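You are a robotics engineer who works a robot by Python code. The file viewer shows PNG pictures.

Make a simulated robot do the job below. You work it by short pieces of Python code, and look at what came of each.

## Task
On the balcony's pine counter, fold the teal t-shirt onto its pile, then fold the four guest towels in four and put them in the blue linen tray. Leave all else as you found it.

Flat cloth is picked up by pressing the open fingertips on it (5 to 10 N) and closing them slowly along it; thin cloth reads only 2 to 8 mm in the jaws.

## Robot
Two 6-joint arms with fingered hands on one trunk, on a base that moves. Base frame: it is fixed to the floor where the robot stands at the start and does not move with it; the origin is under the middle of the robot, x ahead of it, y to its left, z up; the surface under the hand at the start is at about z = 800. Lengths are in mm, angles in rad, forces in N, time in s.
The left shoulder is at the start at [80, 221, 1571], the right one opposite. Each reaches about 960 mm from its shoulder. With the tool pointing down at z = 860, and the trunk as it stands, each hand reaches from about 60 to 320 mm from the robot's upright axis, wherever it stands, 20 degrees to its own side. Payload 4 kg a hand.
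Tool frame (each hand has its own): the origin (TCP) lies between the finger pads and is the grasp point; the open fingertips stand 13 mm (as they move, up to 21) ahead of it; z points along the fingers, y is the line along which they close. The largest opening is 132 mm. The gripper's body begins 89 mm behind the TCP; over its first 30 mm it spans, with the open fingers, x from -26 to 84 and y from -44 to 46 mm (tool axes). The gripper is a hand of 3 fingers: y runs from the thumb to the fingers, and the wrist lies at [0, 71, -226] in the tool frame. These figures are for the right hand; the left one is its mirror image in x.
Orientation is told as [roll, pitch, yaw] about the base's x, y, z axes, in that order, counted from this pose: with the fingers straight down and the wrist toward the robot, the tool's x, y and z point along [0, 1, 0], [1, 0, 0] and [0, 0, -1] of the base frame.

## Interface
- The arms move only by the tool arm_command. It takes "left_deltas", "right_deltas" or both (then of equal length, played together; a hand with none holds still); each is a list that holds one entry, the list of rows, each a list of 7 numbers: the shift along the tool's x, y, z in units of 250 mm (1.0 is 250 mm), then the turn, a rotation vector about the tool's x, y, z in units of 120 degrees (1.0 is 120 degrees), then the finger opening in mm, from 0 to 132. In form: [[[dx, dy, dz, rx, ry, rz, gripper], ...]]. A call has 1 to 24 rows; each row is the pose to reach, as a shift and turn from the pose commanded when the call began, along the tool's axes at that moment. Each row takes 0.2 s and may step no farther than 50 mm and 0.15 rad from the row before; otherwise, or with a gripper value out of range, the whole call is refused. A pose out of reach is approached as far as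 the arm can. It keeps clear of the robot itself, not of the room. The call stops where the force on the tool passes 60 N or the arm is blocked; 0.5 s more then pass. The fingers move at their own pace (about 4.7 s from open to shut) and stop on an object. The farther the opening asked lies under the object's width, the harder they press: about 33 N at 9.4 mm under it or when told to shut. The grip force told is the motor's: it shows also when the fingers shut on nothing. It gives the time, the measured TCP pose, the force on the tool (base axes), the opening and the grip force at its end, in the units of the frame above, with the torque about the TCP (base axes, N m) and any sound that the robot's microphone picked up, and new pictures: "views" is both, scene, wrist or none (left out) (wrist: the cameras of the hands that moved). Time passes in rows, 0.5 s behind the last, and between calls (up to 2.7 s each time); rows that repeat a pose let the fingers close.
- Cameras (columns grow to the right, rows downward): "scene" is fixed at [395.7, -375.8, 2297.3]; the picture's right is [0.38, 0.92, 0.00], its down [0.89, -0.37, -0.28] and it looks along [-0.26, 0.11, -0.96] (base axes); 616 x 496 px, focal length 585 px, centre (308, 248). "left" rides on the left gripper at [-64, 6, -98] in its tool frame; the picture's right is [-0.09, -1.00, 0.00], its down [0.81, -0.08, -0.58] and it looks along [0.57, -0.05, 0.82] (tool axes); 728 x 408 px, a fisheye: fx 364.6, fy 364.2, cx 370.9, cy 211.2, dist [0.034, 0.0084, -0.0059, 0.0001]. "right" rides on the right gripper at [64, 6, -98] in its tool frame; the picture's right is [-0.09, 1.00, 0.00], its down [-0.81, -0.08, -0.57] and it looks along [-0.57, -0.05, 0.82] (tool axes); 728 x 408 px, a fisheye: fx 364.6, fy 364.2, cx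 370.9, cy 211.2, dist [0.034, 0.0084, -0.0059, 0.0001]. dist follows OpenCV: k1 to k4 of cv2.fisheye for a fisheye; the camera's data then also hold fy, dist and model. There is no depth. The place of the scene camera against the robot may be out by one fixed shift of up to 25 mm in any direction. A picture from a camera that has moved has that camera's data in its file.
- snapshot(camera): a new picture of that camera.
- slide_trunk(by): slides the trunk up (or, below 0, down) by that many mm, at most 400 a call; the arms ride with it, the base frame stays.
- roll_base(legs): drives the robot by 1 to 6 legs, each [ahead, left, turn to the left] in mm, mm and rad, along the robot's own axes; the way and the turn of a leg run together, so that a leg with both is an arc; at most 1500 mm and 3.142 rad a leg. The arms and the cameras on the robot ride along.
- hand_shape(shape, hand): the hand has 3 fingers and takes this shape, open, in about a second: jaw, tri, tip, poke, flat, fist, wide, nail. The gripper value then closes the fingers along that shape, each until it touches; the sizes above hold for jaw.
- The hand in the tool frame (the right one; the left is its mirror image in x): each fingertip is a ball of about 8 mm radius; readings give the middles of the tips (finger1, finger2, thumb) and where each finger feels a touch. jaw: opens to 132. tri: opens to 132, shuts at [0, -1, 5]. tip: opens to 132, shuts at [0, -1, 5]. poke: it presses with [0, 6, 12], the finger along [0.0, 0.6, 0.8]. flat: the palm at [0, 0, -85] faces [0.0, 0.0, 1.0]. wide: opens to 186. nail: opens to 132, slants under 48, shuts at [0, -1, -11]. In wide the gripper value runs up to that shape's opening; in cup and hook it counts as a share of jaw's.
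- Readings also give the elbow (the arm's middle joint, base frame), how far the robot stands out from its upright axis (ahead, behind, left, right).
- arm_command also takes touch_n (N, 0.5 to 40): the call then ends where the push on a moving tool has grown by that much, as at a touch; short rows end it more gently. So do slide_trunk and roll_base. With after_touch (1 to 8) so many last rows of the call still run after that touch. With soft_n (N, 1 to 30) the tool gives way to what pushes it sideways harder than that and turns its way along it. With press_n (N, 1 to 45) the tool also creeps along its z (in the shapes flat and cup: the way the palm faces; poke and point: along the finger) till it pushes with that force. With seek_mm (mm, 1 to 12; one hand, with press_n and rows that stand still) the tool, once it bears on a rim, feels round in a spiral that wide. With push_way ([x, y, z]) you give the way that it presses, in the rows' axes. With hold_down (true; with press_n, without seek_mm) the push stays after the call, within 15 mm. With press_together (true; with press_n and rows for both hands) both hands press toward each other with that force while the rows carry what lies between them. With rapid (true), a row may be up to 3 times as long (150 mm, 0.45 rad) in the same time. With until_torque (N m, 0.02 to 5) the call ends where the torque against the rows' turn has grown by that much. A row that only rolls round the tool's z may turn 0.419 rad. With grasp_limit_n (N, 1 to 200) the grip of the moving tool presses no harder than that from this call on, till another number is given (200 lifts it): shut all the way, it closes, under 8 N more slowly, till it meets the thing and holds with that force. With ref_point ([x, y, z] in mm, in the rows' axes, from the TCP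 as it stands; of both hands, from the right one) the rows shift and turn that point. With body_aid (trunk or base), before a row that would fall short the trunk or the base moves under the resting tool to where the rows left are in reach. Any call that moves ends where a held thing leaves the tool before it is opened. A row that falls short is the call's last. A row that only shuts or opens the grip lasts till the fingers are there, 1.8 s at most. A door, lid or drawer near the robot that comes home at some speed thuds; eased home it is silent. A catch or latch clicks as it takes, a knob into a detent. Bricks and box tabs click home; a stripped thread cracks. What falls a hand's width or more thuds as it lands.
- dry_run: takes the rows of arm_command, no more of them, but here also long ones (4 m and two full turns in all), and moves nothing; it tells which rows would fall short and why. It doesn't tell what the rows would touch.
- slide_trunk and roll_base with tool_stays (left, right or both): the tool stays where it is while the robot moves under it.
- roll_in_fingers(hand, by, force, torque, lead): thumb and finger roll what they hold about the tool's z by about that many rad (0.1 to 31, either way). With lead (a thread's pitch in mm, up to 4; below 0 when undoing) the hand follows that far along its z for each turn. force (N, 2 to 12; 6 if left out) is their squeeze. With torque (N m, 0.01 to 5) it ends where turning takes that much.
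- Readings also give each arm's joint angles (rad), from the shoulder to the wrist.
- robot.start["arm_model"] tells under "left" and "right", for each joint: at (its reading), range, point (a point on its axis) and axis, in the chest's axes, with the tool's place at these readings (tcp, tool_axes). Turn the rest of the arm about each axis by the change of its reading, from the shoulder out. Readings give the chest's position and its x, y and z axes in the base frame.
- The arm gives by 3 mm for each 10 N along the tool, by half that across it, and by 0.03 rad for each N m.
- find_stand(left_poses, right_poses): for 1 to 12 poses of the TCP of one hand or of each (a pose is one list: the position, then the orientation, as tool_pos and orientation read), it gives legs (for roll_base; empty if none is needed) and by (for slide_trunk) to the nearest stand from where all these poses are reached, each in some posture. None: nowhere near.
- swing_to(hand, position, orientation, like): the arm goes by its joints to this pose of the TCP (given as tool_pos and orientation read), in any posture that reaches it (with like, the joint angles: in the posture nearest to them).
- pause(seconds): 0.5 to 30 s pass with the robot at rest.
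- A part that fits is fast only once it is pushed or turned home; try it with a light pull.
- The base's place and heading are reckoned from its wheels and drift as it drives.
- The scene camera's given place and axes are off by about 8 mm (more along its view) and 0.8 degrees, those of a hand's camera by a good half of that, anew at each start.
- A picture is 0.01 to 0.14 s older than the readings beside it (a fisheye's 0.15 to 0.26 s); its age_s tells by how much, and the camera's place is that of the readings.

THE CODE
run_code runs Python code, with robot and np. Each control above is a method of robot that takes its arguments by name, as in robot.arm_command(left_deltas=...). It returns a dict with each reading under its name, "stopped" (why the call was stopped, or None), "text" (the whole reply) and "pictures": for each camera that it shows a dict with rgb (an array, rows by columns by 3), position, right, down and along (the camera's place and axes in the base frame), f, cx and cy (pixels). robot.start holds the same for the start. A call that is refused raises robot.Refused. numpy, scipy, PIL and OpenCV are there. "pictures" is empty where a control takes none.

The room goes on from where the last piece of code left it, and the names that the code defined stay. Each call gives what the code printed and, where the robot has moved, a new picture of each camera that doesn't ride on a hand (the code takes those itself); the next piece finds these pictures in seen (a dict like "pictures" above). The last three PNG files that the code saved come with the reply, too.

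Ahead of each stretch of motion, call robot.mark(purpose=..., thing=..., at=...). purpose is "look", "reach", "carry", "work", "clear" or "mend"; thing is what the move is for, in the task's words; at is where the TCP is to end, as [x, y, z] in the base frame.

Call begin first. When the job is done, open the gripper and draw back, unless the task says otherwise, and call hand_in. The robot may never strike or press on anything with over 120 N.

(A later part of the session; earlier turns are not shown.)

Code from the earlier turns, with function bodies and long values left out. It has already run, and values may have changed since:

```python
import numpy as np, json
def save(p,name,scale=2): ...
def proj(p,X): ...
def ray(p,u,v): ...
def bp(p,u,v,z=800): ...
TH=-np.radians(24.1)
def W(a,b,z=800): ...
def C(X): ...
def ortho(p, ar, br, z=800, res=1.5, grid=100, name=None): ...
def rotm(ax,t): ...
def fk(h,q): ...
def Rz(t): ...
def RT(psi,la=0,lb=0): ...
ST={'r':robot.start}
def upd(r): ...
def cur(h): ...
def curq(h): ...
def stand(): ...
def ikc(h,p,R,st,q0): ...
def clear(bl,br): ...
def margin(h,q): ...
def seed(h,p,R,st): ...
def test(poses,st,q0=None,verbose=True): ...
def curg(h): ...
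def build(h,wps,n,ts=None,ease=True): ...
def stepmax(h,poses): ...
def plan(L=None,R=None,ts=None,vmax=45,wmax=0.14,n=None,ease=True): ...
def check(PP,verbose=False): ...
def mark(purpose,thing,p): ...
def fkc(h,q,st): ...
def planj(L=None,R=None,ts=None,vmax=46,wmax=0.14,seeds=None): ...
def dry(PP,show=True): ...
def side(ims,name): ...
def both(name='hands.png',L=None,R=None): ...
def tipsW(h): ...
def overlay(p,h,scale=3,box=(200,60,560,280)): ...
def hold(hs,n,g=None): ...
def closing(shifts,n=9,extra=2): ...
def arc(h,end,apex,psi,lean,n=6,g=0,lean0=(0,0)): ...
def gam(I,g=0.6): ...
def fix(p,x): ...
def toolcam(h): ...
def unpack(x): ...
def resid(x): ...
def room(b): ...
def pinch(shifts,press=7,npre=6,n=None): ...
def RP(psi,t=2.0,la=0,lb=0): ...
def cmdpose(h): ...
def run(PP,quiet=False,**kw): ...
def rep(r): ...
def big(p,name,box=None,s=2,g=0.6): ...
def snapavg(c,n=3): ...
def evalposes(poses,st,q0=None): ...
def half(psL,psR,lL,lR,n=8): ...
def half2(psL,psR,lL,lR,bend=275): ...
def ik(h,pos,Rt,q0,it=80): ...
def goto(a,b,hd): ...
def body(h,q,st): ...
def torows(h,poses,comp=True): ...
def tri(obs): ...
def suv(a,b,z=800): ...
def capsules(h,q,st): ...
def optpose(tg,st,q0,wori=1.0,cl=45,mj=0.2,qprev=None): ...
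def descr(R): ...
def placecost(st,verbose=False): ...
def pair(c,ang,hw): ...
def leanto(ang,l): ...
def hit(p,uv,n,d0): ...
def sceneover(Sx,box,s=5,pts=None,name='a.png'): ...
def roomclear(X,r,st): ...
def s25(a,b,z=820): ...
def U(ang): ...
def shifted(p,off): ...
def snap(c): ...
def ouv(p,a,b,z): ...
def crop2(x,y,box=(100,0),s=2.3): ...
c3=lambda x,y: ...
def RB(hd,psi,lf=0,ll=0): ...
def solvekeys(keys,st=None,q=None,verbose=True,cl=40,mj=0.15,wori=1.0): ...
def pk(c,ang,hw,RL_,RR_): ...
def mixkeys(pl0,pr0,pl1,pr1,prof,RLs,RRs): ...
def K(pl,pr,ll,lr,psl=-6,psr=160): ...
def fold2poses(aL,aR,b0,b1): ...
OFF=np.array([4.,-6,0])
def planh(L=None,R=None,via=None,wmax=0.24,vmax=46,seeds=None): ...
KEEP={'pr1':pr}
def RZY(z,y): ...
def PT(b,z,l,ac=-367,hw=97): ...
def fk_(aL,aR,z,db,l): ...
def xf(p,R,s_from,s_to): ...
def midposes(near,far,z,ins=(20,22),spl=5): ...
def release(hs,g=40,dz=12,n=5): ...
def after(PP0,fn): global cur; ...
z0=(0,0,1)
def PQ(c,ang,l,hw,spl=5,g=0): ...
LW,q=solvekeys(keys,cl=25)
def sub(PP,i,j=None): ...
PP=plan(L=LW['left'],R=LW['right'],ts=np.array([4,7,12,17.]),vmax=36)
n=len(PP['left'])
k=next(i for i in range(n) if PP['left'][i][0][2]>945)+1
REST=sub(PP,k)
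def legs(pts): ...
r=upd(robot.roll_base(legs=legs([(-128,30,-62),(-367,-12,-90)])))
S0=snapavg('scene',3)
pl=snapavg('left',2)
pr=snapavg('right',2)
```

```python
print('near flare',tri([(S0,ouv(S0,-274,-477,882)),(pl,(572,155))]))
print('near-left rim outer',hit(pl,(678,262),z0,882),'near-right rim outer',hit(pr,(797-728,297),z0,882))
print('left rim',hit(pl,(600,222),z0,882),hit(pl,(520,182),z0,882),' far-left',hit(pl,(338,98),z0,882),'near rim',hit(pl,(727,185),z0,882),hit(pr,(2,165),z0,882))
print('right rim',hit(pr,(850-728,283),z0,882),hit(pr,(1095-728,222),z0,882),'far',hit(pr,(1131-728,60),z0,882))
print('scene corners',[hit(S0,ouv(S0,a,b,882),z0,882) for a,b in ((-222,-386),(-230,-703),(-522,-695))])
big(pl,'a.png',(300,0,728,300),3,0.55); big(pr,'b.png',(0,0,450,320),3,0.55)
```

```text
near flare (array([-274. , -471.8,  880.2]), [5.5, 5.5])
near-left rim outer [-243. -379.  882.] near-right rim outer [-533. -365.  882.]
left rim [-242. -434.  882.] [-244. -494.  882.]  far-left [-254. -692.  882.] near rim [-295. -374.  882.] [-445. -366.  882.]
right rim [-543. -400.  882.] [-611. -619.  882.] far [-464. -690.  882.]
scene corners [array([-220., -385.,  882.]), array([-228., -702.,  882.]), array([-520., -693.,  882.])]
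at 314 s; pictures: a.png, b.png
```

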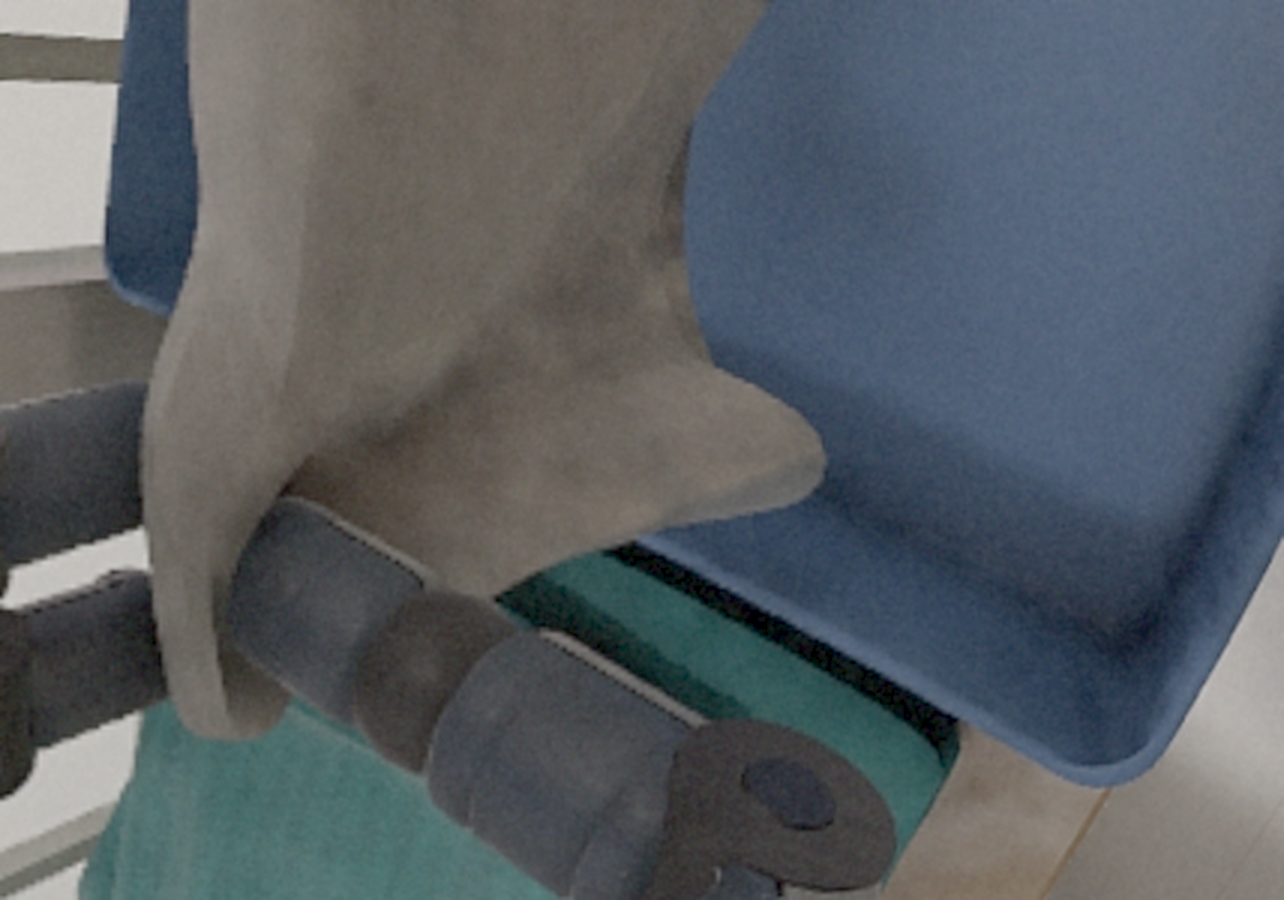

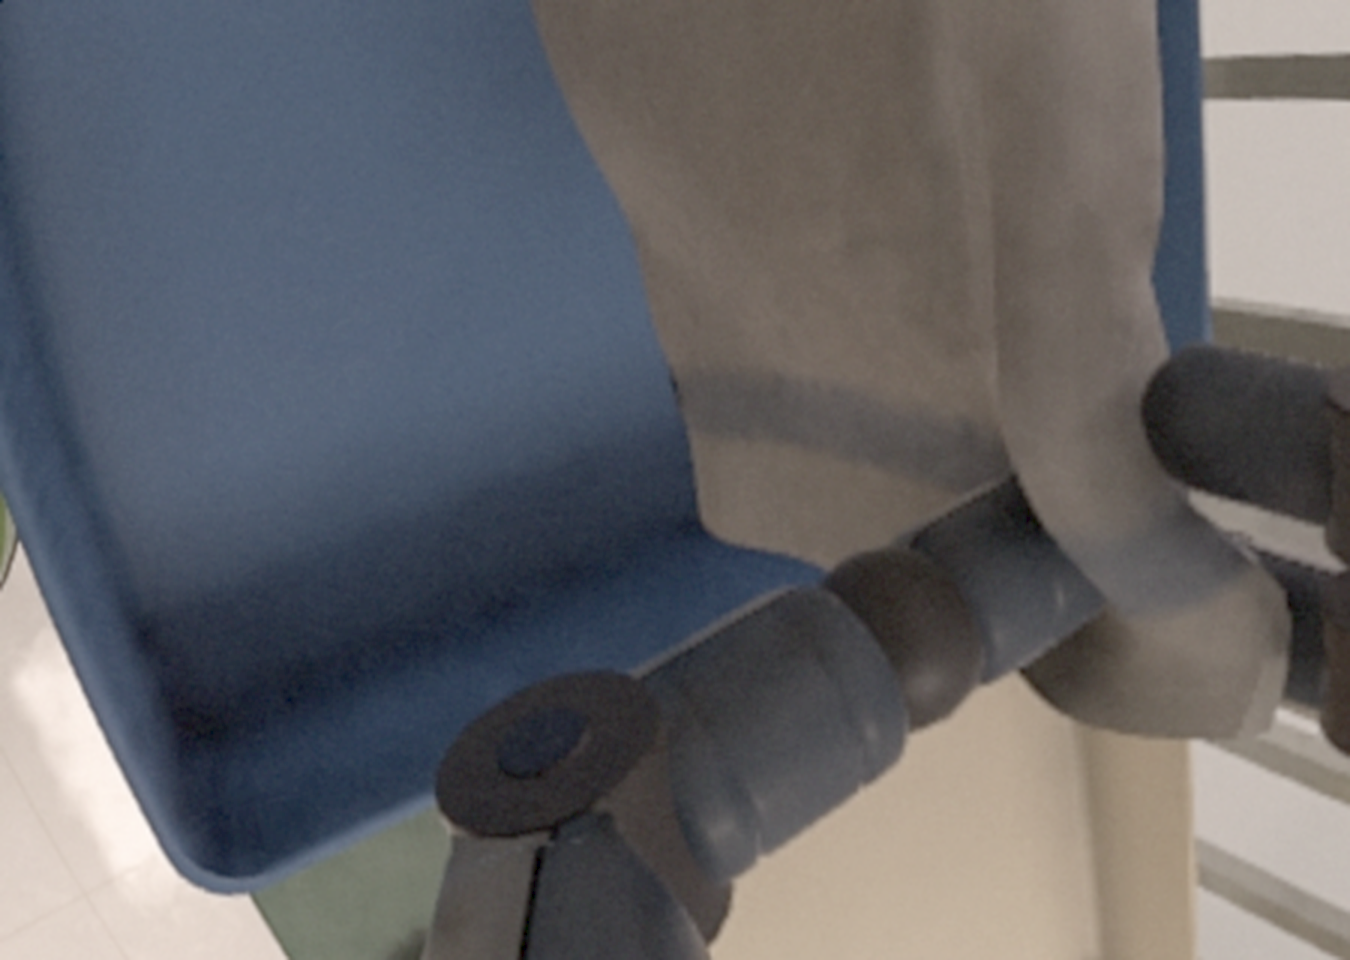

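```python
OFF=OFF+np.array([-19,11,0.])
S0=snapavg('scene',4); pl=snapavg('left',2); pr=snapavg('right',2)
ortho(S0,(-620,-170),(-740,-290),882,0.6,20).save('o.png')
print('near flare',tri([(S0,ouv(S0,-293,-466,882)),(pl,(572,155))]))
print('near-left rim',tri([(S0,ouv(S0,-243,-378,882)),(pl,(676,259))]))
print('far-left rim',tri([(S0,ouv(S0,-253,-692,882)),(pl,(339,97))]))
for h in ('left','right'):
    p,R=cur(h); print(h,ouv(S0,*(p+R@np.array([0,8,5.]))))
big(S0,'a.png',(140,0,260,130),8,0.7)
```

```text
near flare (array([-280.3, -460.9,  904.2]), [0.5, 0.5])
near-left rim (array([-243.5, -380. ,  880. ]), [1.7, 1.7])
far-left rim (array([-254.4, -693.2,  880. ]), [0.5, 0.5])
left [184.11913915  79.59745649]
right [190.99893282  14.10900285]
at 314 s; pictures: o.png, a.png
```

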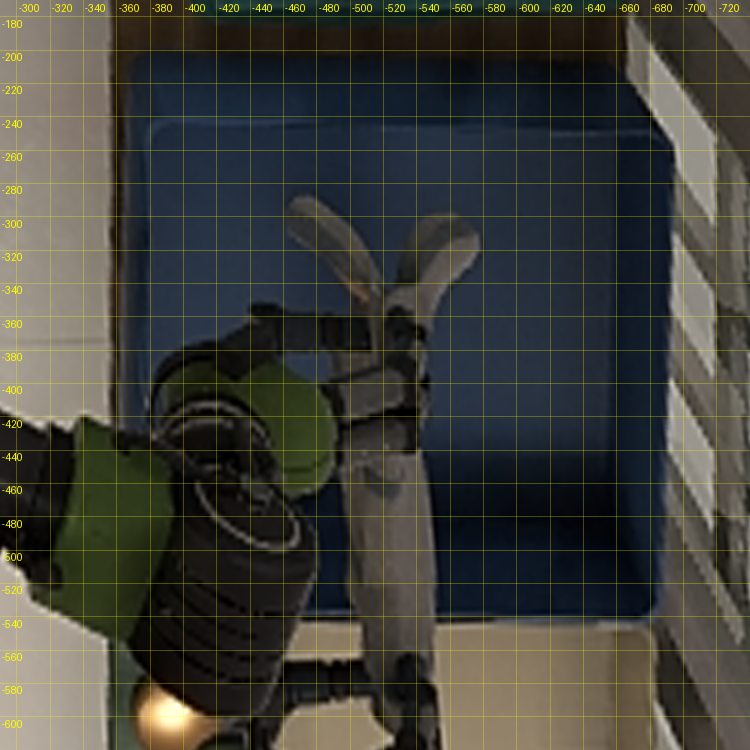

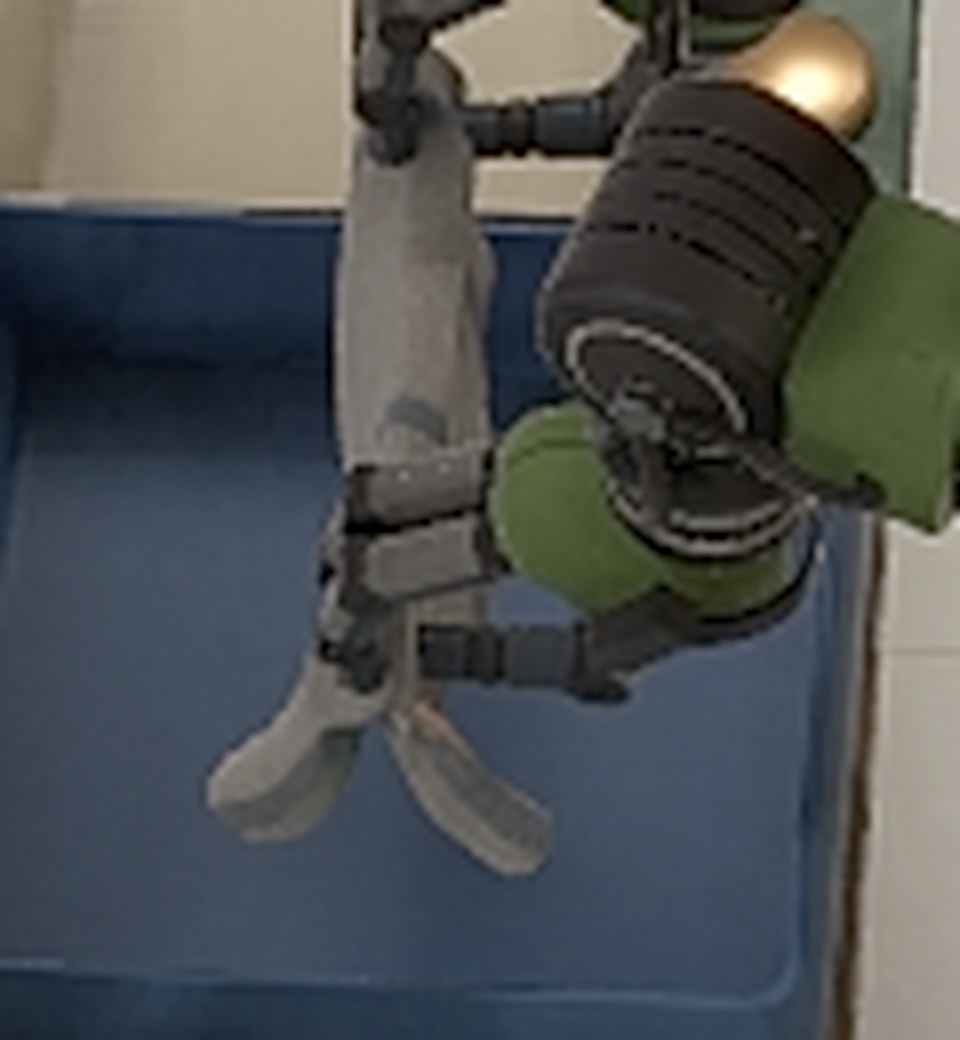

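```python
AC=-388
def TK(b,z,l,hw=92): return PQ([AC,b,z],0,l,hw)
keys=[TK(-585,1018,56),TK(-612,985,62),TK(-648,940,64),TK(-640,926,64),TK(-606,905,60)]
LW,q=solvekeys(keys,cl=20)
PP=plan(L=LW['left'],R=LW['right'],ts=np.array([100,145,205,235,280.]),vmax=28)
w=check(PP)
if w['e']<2 and w['clr']>15 and w['W']>15 and dry(PP,False):
    mark('carry','white guest towel',[AC+92,-606,905]); run(PP)
    S0=snapavg('scene',2); big(S0,'a.png',(110,0,260,150),7,0.7); both()
```

```text
0 [('l', [-296, -585, 1018], (-93, 6, 56), [-0.3, -0.0, 1.7, -0.0, -1.4, 0.3]), ('r', [-480, -585, 1018], (-87, -6, 56), [-0.3, -0.1, 1.7, -0.0, -1.4, 0.2])] 31
0 [('l', [-296, -612, 985], (-93, 6, 62), [-0.3, -0.0, 1.5, -0.1, -1.1, 0.3]), ('r', [-480, -612, 985], (-87, -6, 62), [-0.3, -0.0, 1.5, -0.0, -1.1, 0.2])] 31
0 [('l', [-296, -648, 940], (-93, 6, 64), [-0.3, 0.1, 1.2, -0.1, -0.9, 0.3]), ('r', [-480, -648, 940], (-87, -6, 64), [-0.2, 0.1, 1.3, -0.0, -0.9, 0.2])] 31
0 [('l', [-296, -640, 926], (-93, 6, 64), [-0.3, 0.1, 1.2, -0.1, -0.9, 0.3]), ('r', [-480, -640, 926], (-87, -6, 64), [-0.3, 0.1, 1.2, -0.0, -0.9, 0.2])] 31
0 [('l', [-296, -606, 905], (-93, 6, 60), [-0.3, 0.0, 1.2, -0.1, -0.9, 0.3]), ('r', [-480, -606, 905], (-87, -6, 60), [-0.3, 0.0, 1.3, -0.0, -0.9, 0.2])] 31
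rows 15 {'e': 0.27, 'clr': 30.79, 'm': 0.43, 'L': 435.0, 'B': 1051.0, 'W': 44.0, 'Z': 119.0, 'dq': 0.13} {'left': array([-0.3,  0. ,  1.2, -0.1, -0.9,  0.3]), 'right': array([-0.3,  0. ,  1.3, -0. , -0.9,  0.2])}
t=318.8 stopped=None
  l p=[-294.8 -605.1  905.8] psi=-90 z=[-0.09 -0.86 -0.49] F=[-3.4  1.7  1.3] w=12.0 gf=32.5
  r p=[-478.5 -605.7  906.2] psi=-90 z=[ 0.08 -0.86 -0.5 ] F=[ 1.1  1.2 -0.1] w=13.5 gf=33.3
at 319 s; pictures: scene, a.png, hands.png
```

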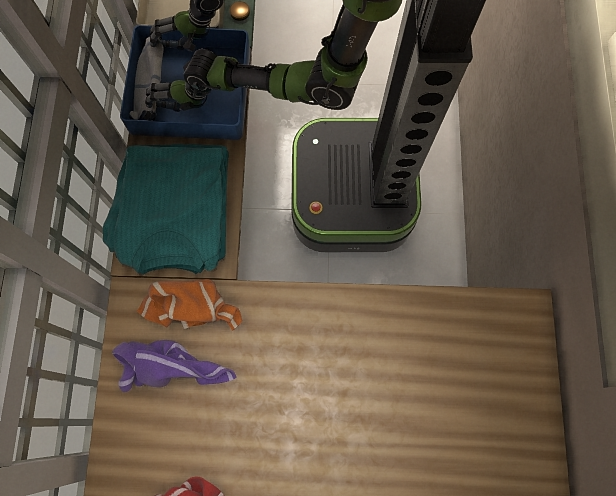

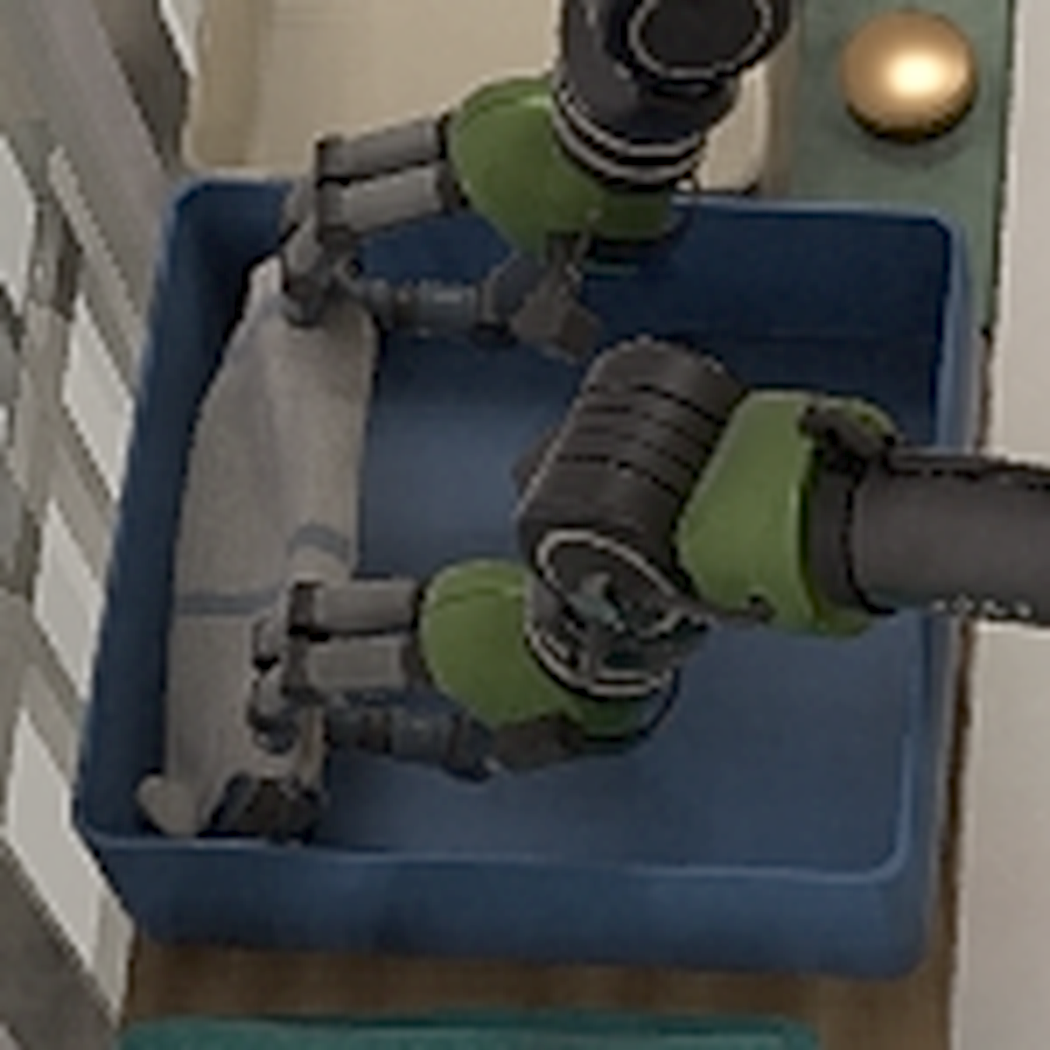

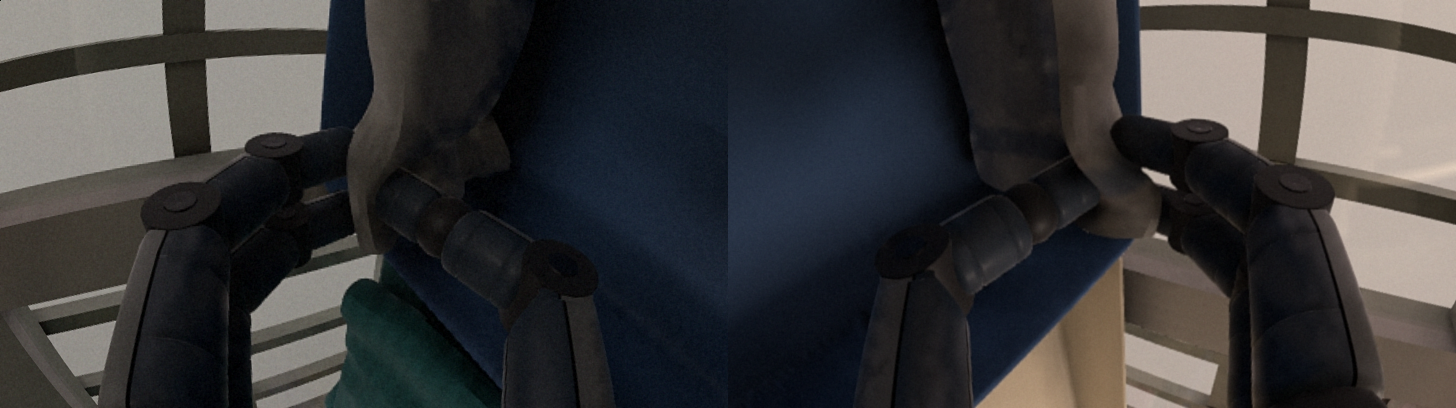

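```python
pl=snapavg('left',4); big(pl,'a.png',(330,0,630,260),4,0.42)
print(hit(pl,(508,168),z0,808),hit(pl,(492,118),z0,808),hit(pl,(528,30),z0,808))
```

```text
[-281. -624.  808.] [-303. -643.  808.] [-353. -631.  808.]
at 319 s; pictures: a.png
```

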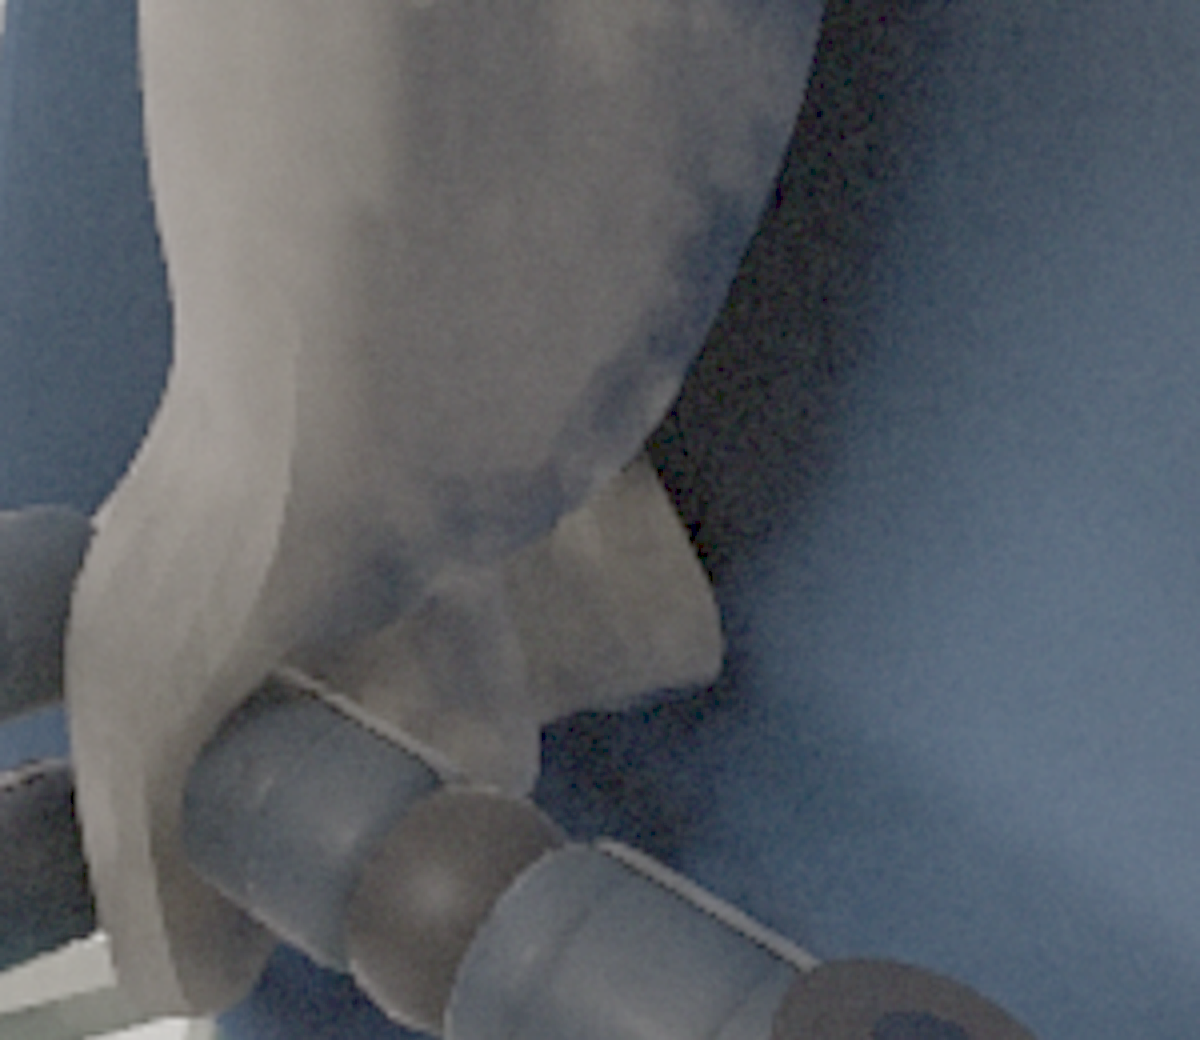

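```python
keys=[TK(-570,904,58),TK(-530,896,56)]
LW,q=solvekeys(keys,cl=20,verbose=False)
PP=plan(L=LW['left'],R=LW['right'],vmax=24)
mark('carry','white guest towel',[AC+92,-530,896]); run(PP)
pl=snapavg('left',3); big(pl,'a.png',(300,0,630,260),3,0.42); S0=snapavg('scene',2); big(S0,'o.png',(110,0,260,150),6,0.7)
```

```text
t=320.5 stopped=None
  l p=[-297.1 -530.   896.3] psi=-90 z=[-0.09 -0.83 -0.56] F=[-2.8  1.3  1.6] w=12.0 gf=33.2
  r p=[-479.7 -529.9  896.1] psi=-90 z=[ 0.09 -0.83 -0.56] F=[ 0.9  0.9 -0.2] w=13.5 gf=33.2
at 320 s; pictures: scene, a.png, o.png
```

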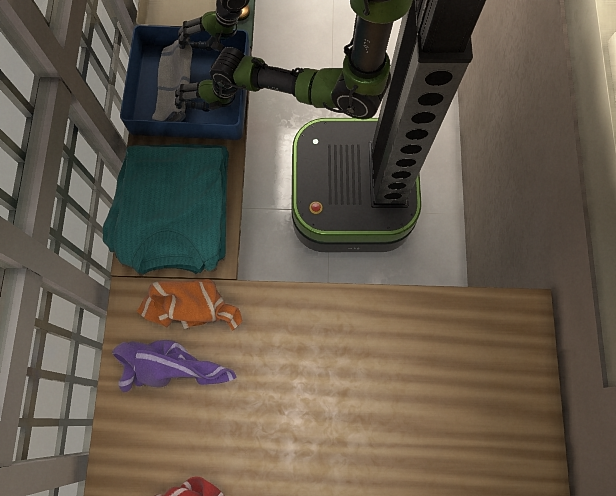

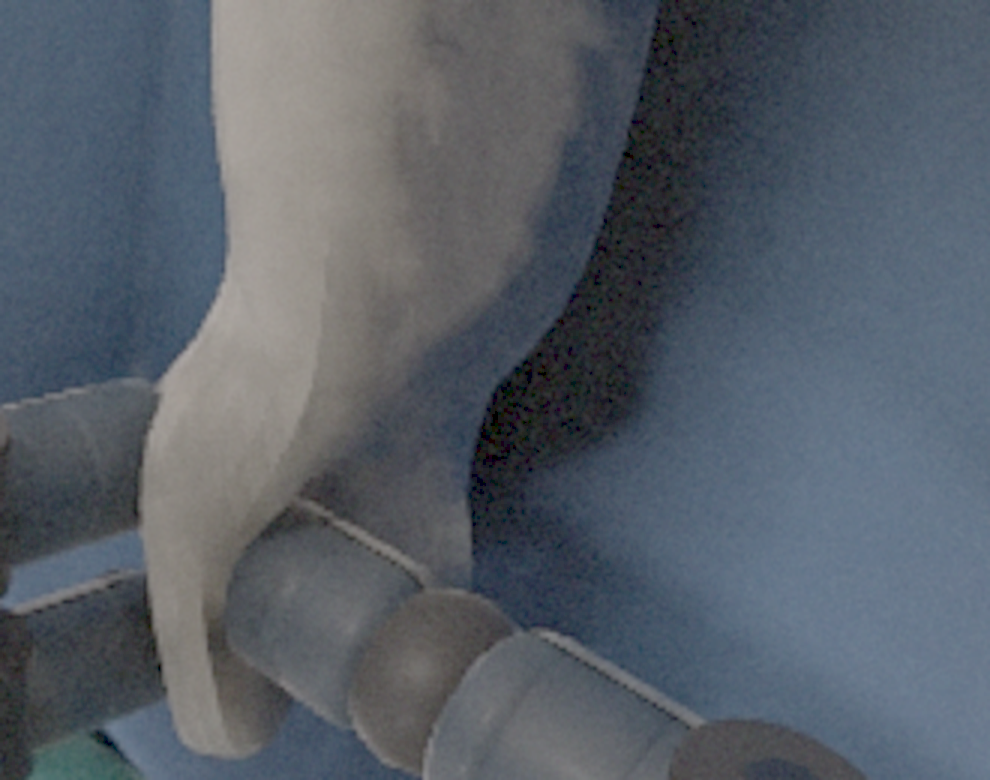

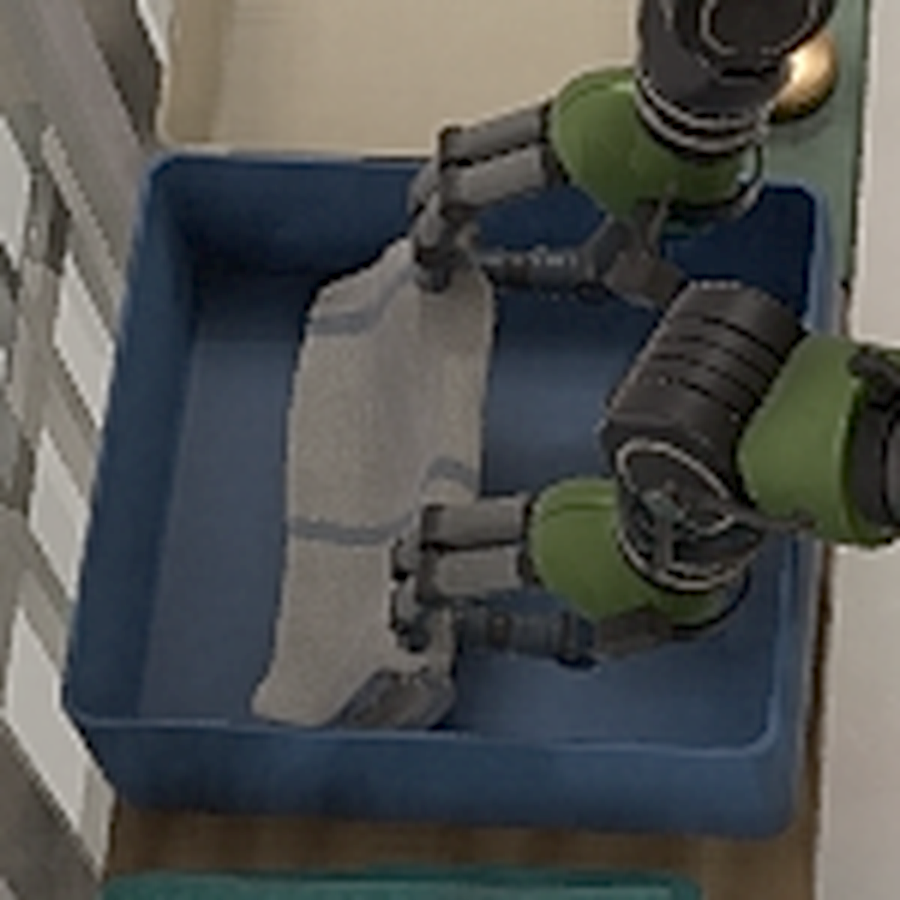

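```python
keys=[TK(-514,872,48),TK(-512,848,42),TK(-530,836,45),TK(-562,834,48)]
LW,q=solvekeys(keys,cl=20,verbose=False)
PP=plan(L=LW['left'],R=LW['right'],vmax=16)
mark('carry','white guest towel',[AC+92,-562,834]); run(PP)
S0=snapavg('scene',2); big(S0,'o.png',(110,0,260,150),6,0.7)
def both2(g=0.5,name='hands.png'):
    side([big(snapavg(c,2),None,None,1,g) for c in ('left','right')],name)
both2()
```

```text
t=322.5 stopped=None
  l p=[-296.  -561.2  834.8] psi=-90 z=[-0.08 -0.74 -0.67] F=[-3.5  2.9  4.8] w=12.0 gf=33.1
  r p=[-479.7 -561.6  833.6] psi=-90 z=[ 0.09 -0.74 -0.67] F=[1.7 1.9 0.3] w=12.6 gf=32.6
at 323 s; pictures: scene, o.png, hands.png
```

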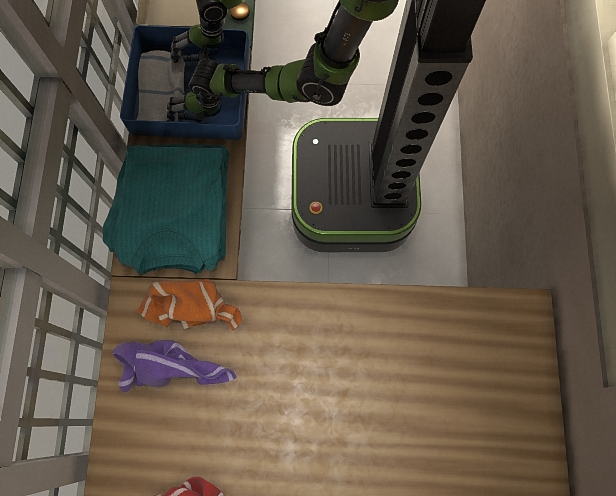

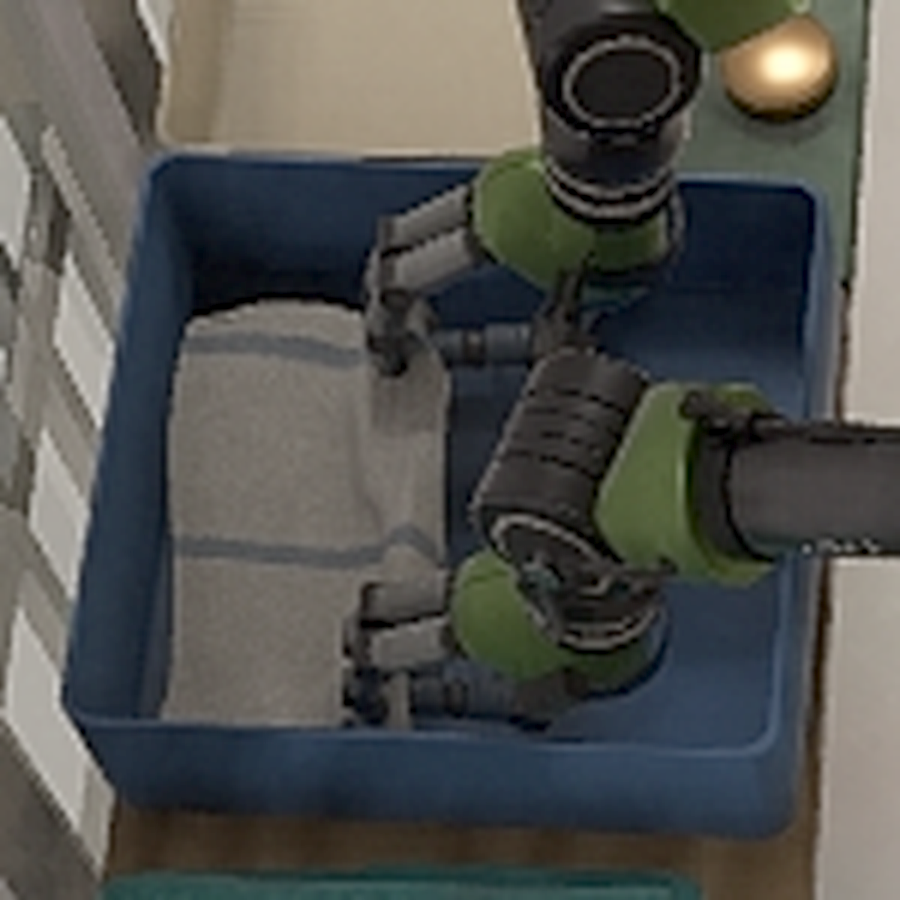

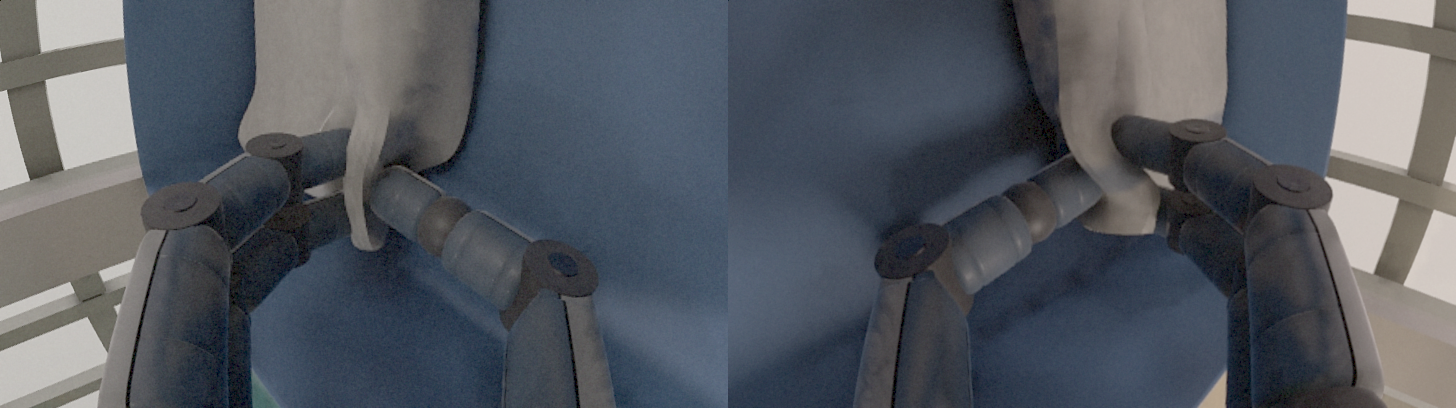

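```python
pl=snapavg('left',3); pr=snapavg('right',3); S0=snapavg('scene',4)
print([hit(pl,uv,z0,815).tolist() for uv in ((478,10),(470,110),(452,160))],[hit(pl,uv,z0,818).tolist() for uv in ((256,10),(252,90),(240,130))])
print([hit(pr,uv,z0,815).tolist() for uv in ((287,10),(305,90),(330,135))],[hit(pr,uv,z0,818).tolist() for uv in ((498,10),(497,100))])
side([big(pl,None,(220,0,520,260),2.4,0.5),big(pr,None,(240,0,540,260),2.4,0.5)],'a.png'); ortho(S0,(-560,-220),(-720,-380),820,0.45,20).save('o.png')
```

```text
[[-354.0, -547.0, 815.0], [-325.0, -543.0, 815.0], [-307.0, -546.0, 815.0]] [[-349.0, -678.0, 818.0], [-303.0, -682.0, 818.0], [-273.0, -701.0, 818.0]]
[[-426.0, -551.0, 815.0], [-452.0, -554.0, 815.0], [-470.0, -561.0, 815.0]] [[-429.0, -691.0, 818.0], [-483.0, -690.0, 818.0]]
at 323 s; pictures: a.png, o.png
```

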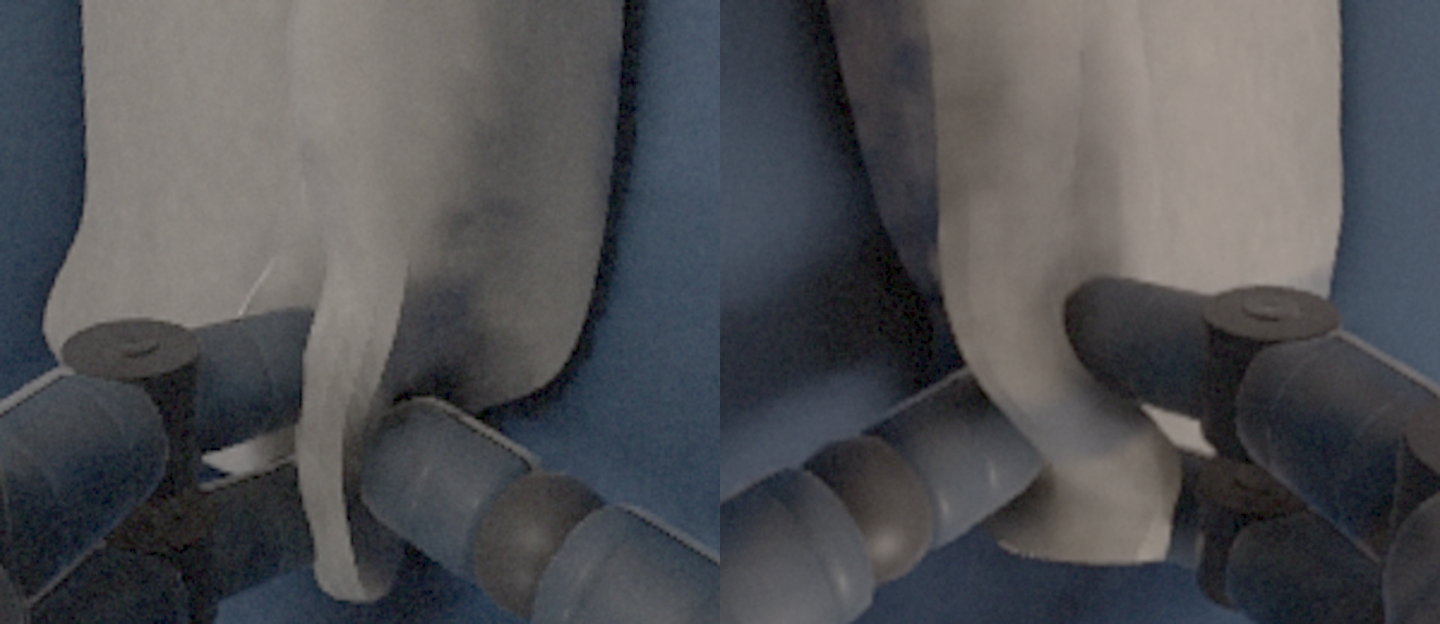

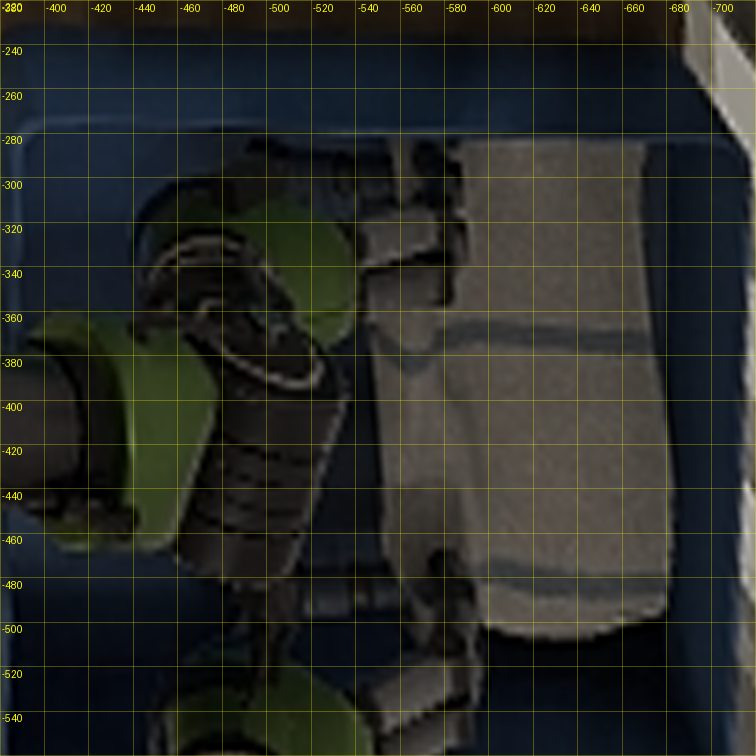

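```python
def K2W(keys,g=None): return {('L' if h=='left' else 'R'):[(k[h][0],k[h][1],k[h][2] if g is None else g) for k in keys] for h in keys[0]}
P0=plan(**K2W([TK(-546,838,46)]),n=2)
P1=after(P0,lambda:plan(**K2W([TK(-540,848,40)],46),n=6,ease=False))
PP=after(P1,lambda:plan(**K2W([TK(-524,880,36,96),TK(-490,960,38,110),TK(-470,1010,42,125)],46),vmax=40))
w=check(PP)
if w['e']<2 and w['clr']>15 and dry(PP,False):
    mark('clear','white guest towel',[AC+125,-470,1010]); run(PP)
    S0=snapavg('scene',3); big(S0,'o.png',(110,0,260,150),6,0.7); both2()
```

```text
rows 18 {'e': 0.17, 'clr': 30.78, 'm': 0.33, 'L': 416.0, 'B': 1048.0, 'W': 125.0, 'Z': 71.0, 'dq': 0.17} {'left': array([-0.3, -0.2,  2. ,  0.1, -1.7,  0.3]), 'right': array([-0.2, -0.3,  2. ,  0.1, -1.7,  0.2])}
t=327.1 stopped=None
  l p=[-264.2 -468.6 1010.2] psi=-90 z=[-0.09 -0.67 -0.74] F=[-2.   0.4  0.9] w=45.9 gf=0.0
  r p=[-512.2 -469.4 1010.4] psi=-90 z=[ 0.09 -0.67 -0.74] F=[ 0.5  0.6 -0.2] w=45.9 gf=0.0
at 327 s; pictures: scene, o.png, hands.png
```

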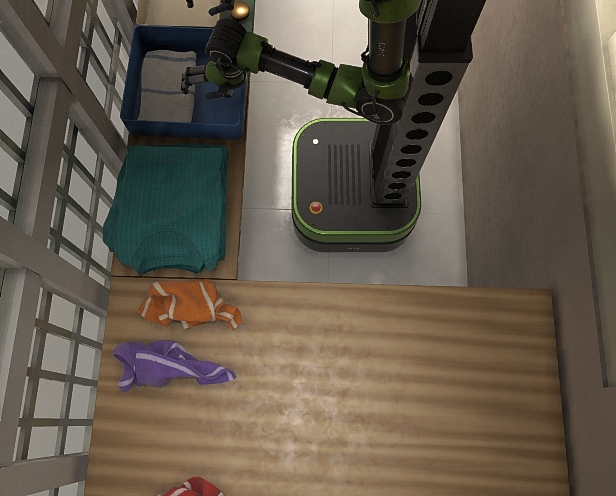

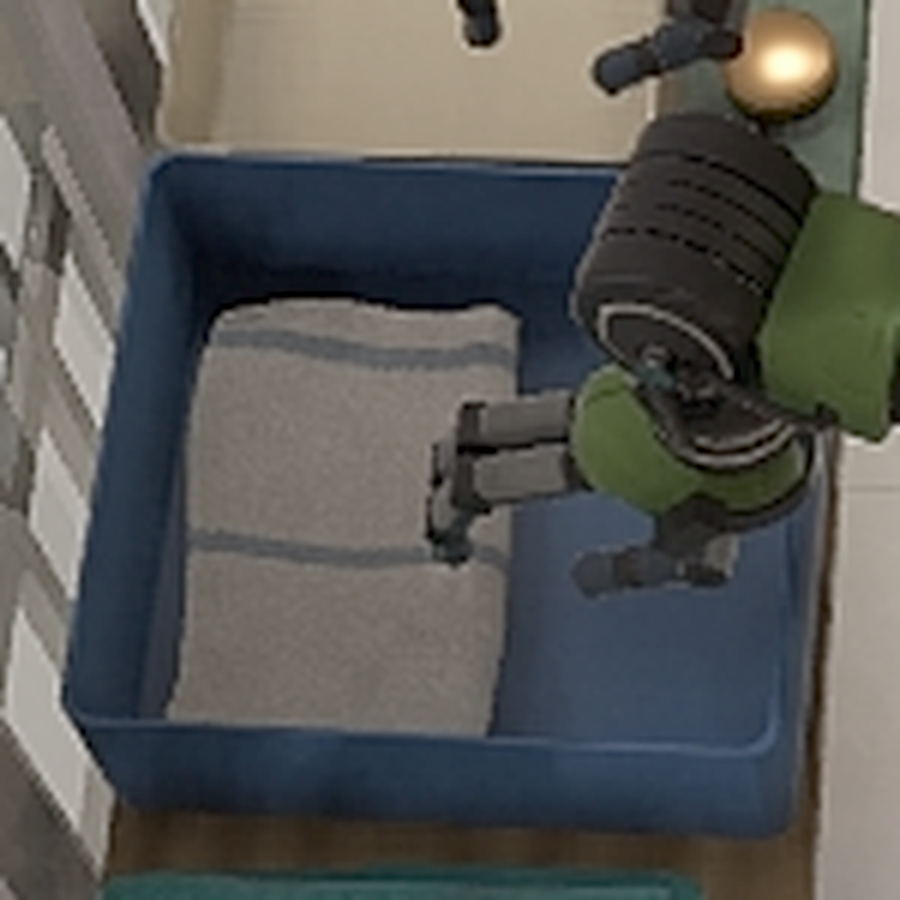

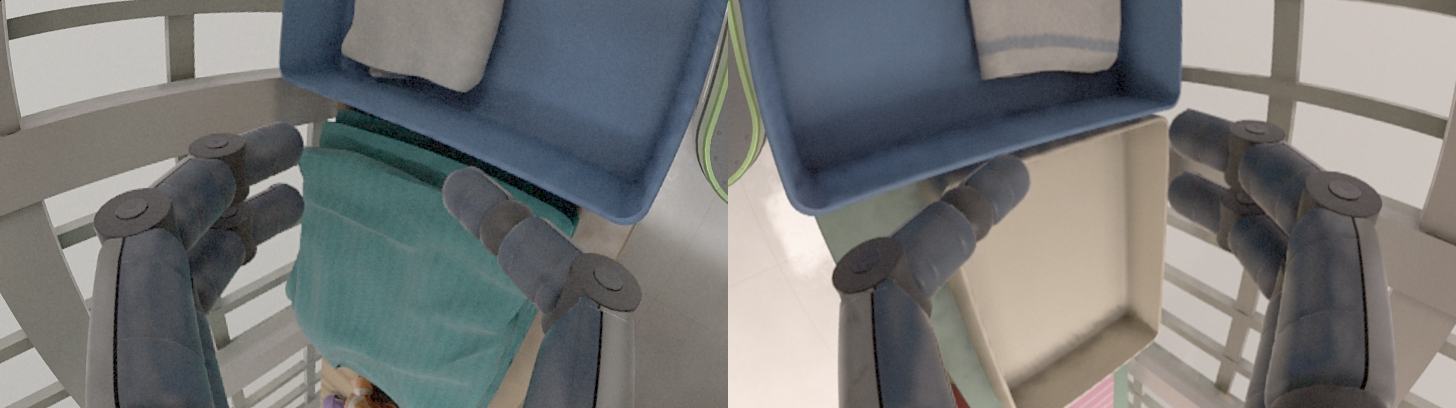

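```python
S0=snapavg('scene',8); pl=snapavg('left',3); pr=snapavg('right',3)
print('white',tri([(S0,ouv(S0,-280,-655,820)),(pl,(343,50))]),hit(pl,(470,90),z0,822),hit(pr,(253,78),z0,818),hit(pr,(386,68),z0,818))
OFFT=OFF.copy()
S1=shifted(S0,np.array([4,-6,0.])-OFF)
gam(ortho(S1,(160,490),(-700,-330),825,0.3,20),0.9).save('o.png')
big(KEEP['pr1'],'a.png',(320,60,700,408),3,0.7)
```

```text
white (array([-279. , -655.9,  832.9]), [6.7, 6.7]) [-270. -529.  822.] [-499. -516.  818.] [-516. -659.  818.]
at 327 s; pictures: o.png, a.png
```

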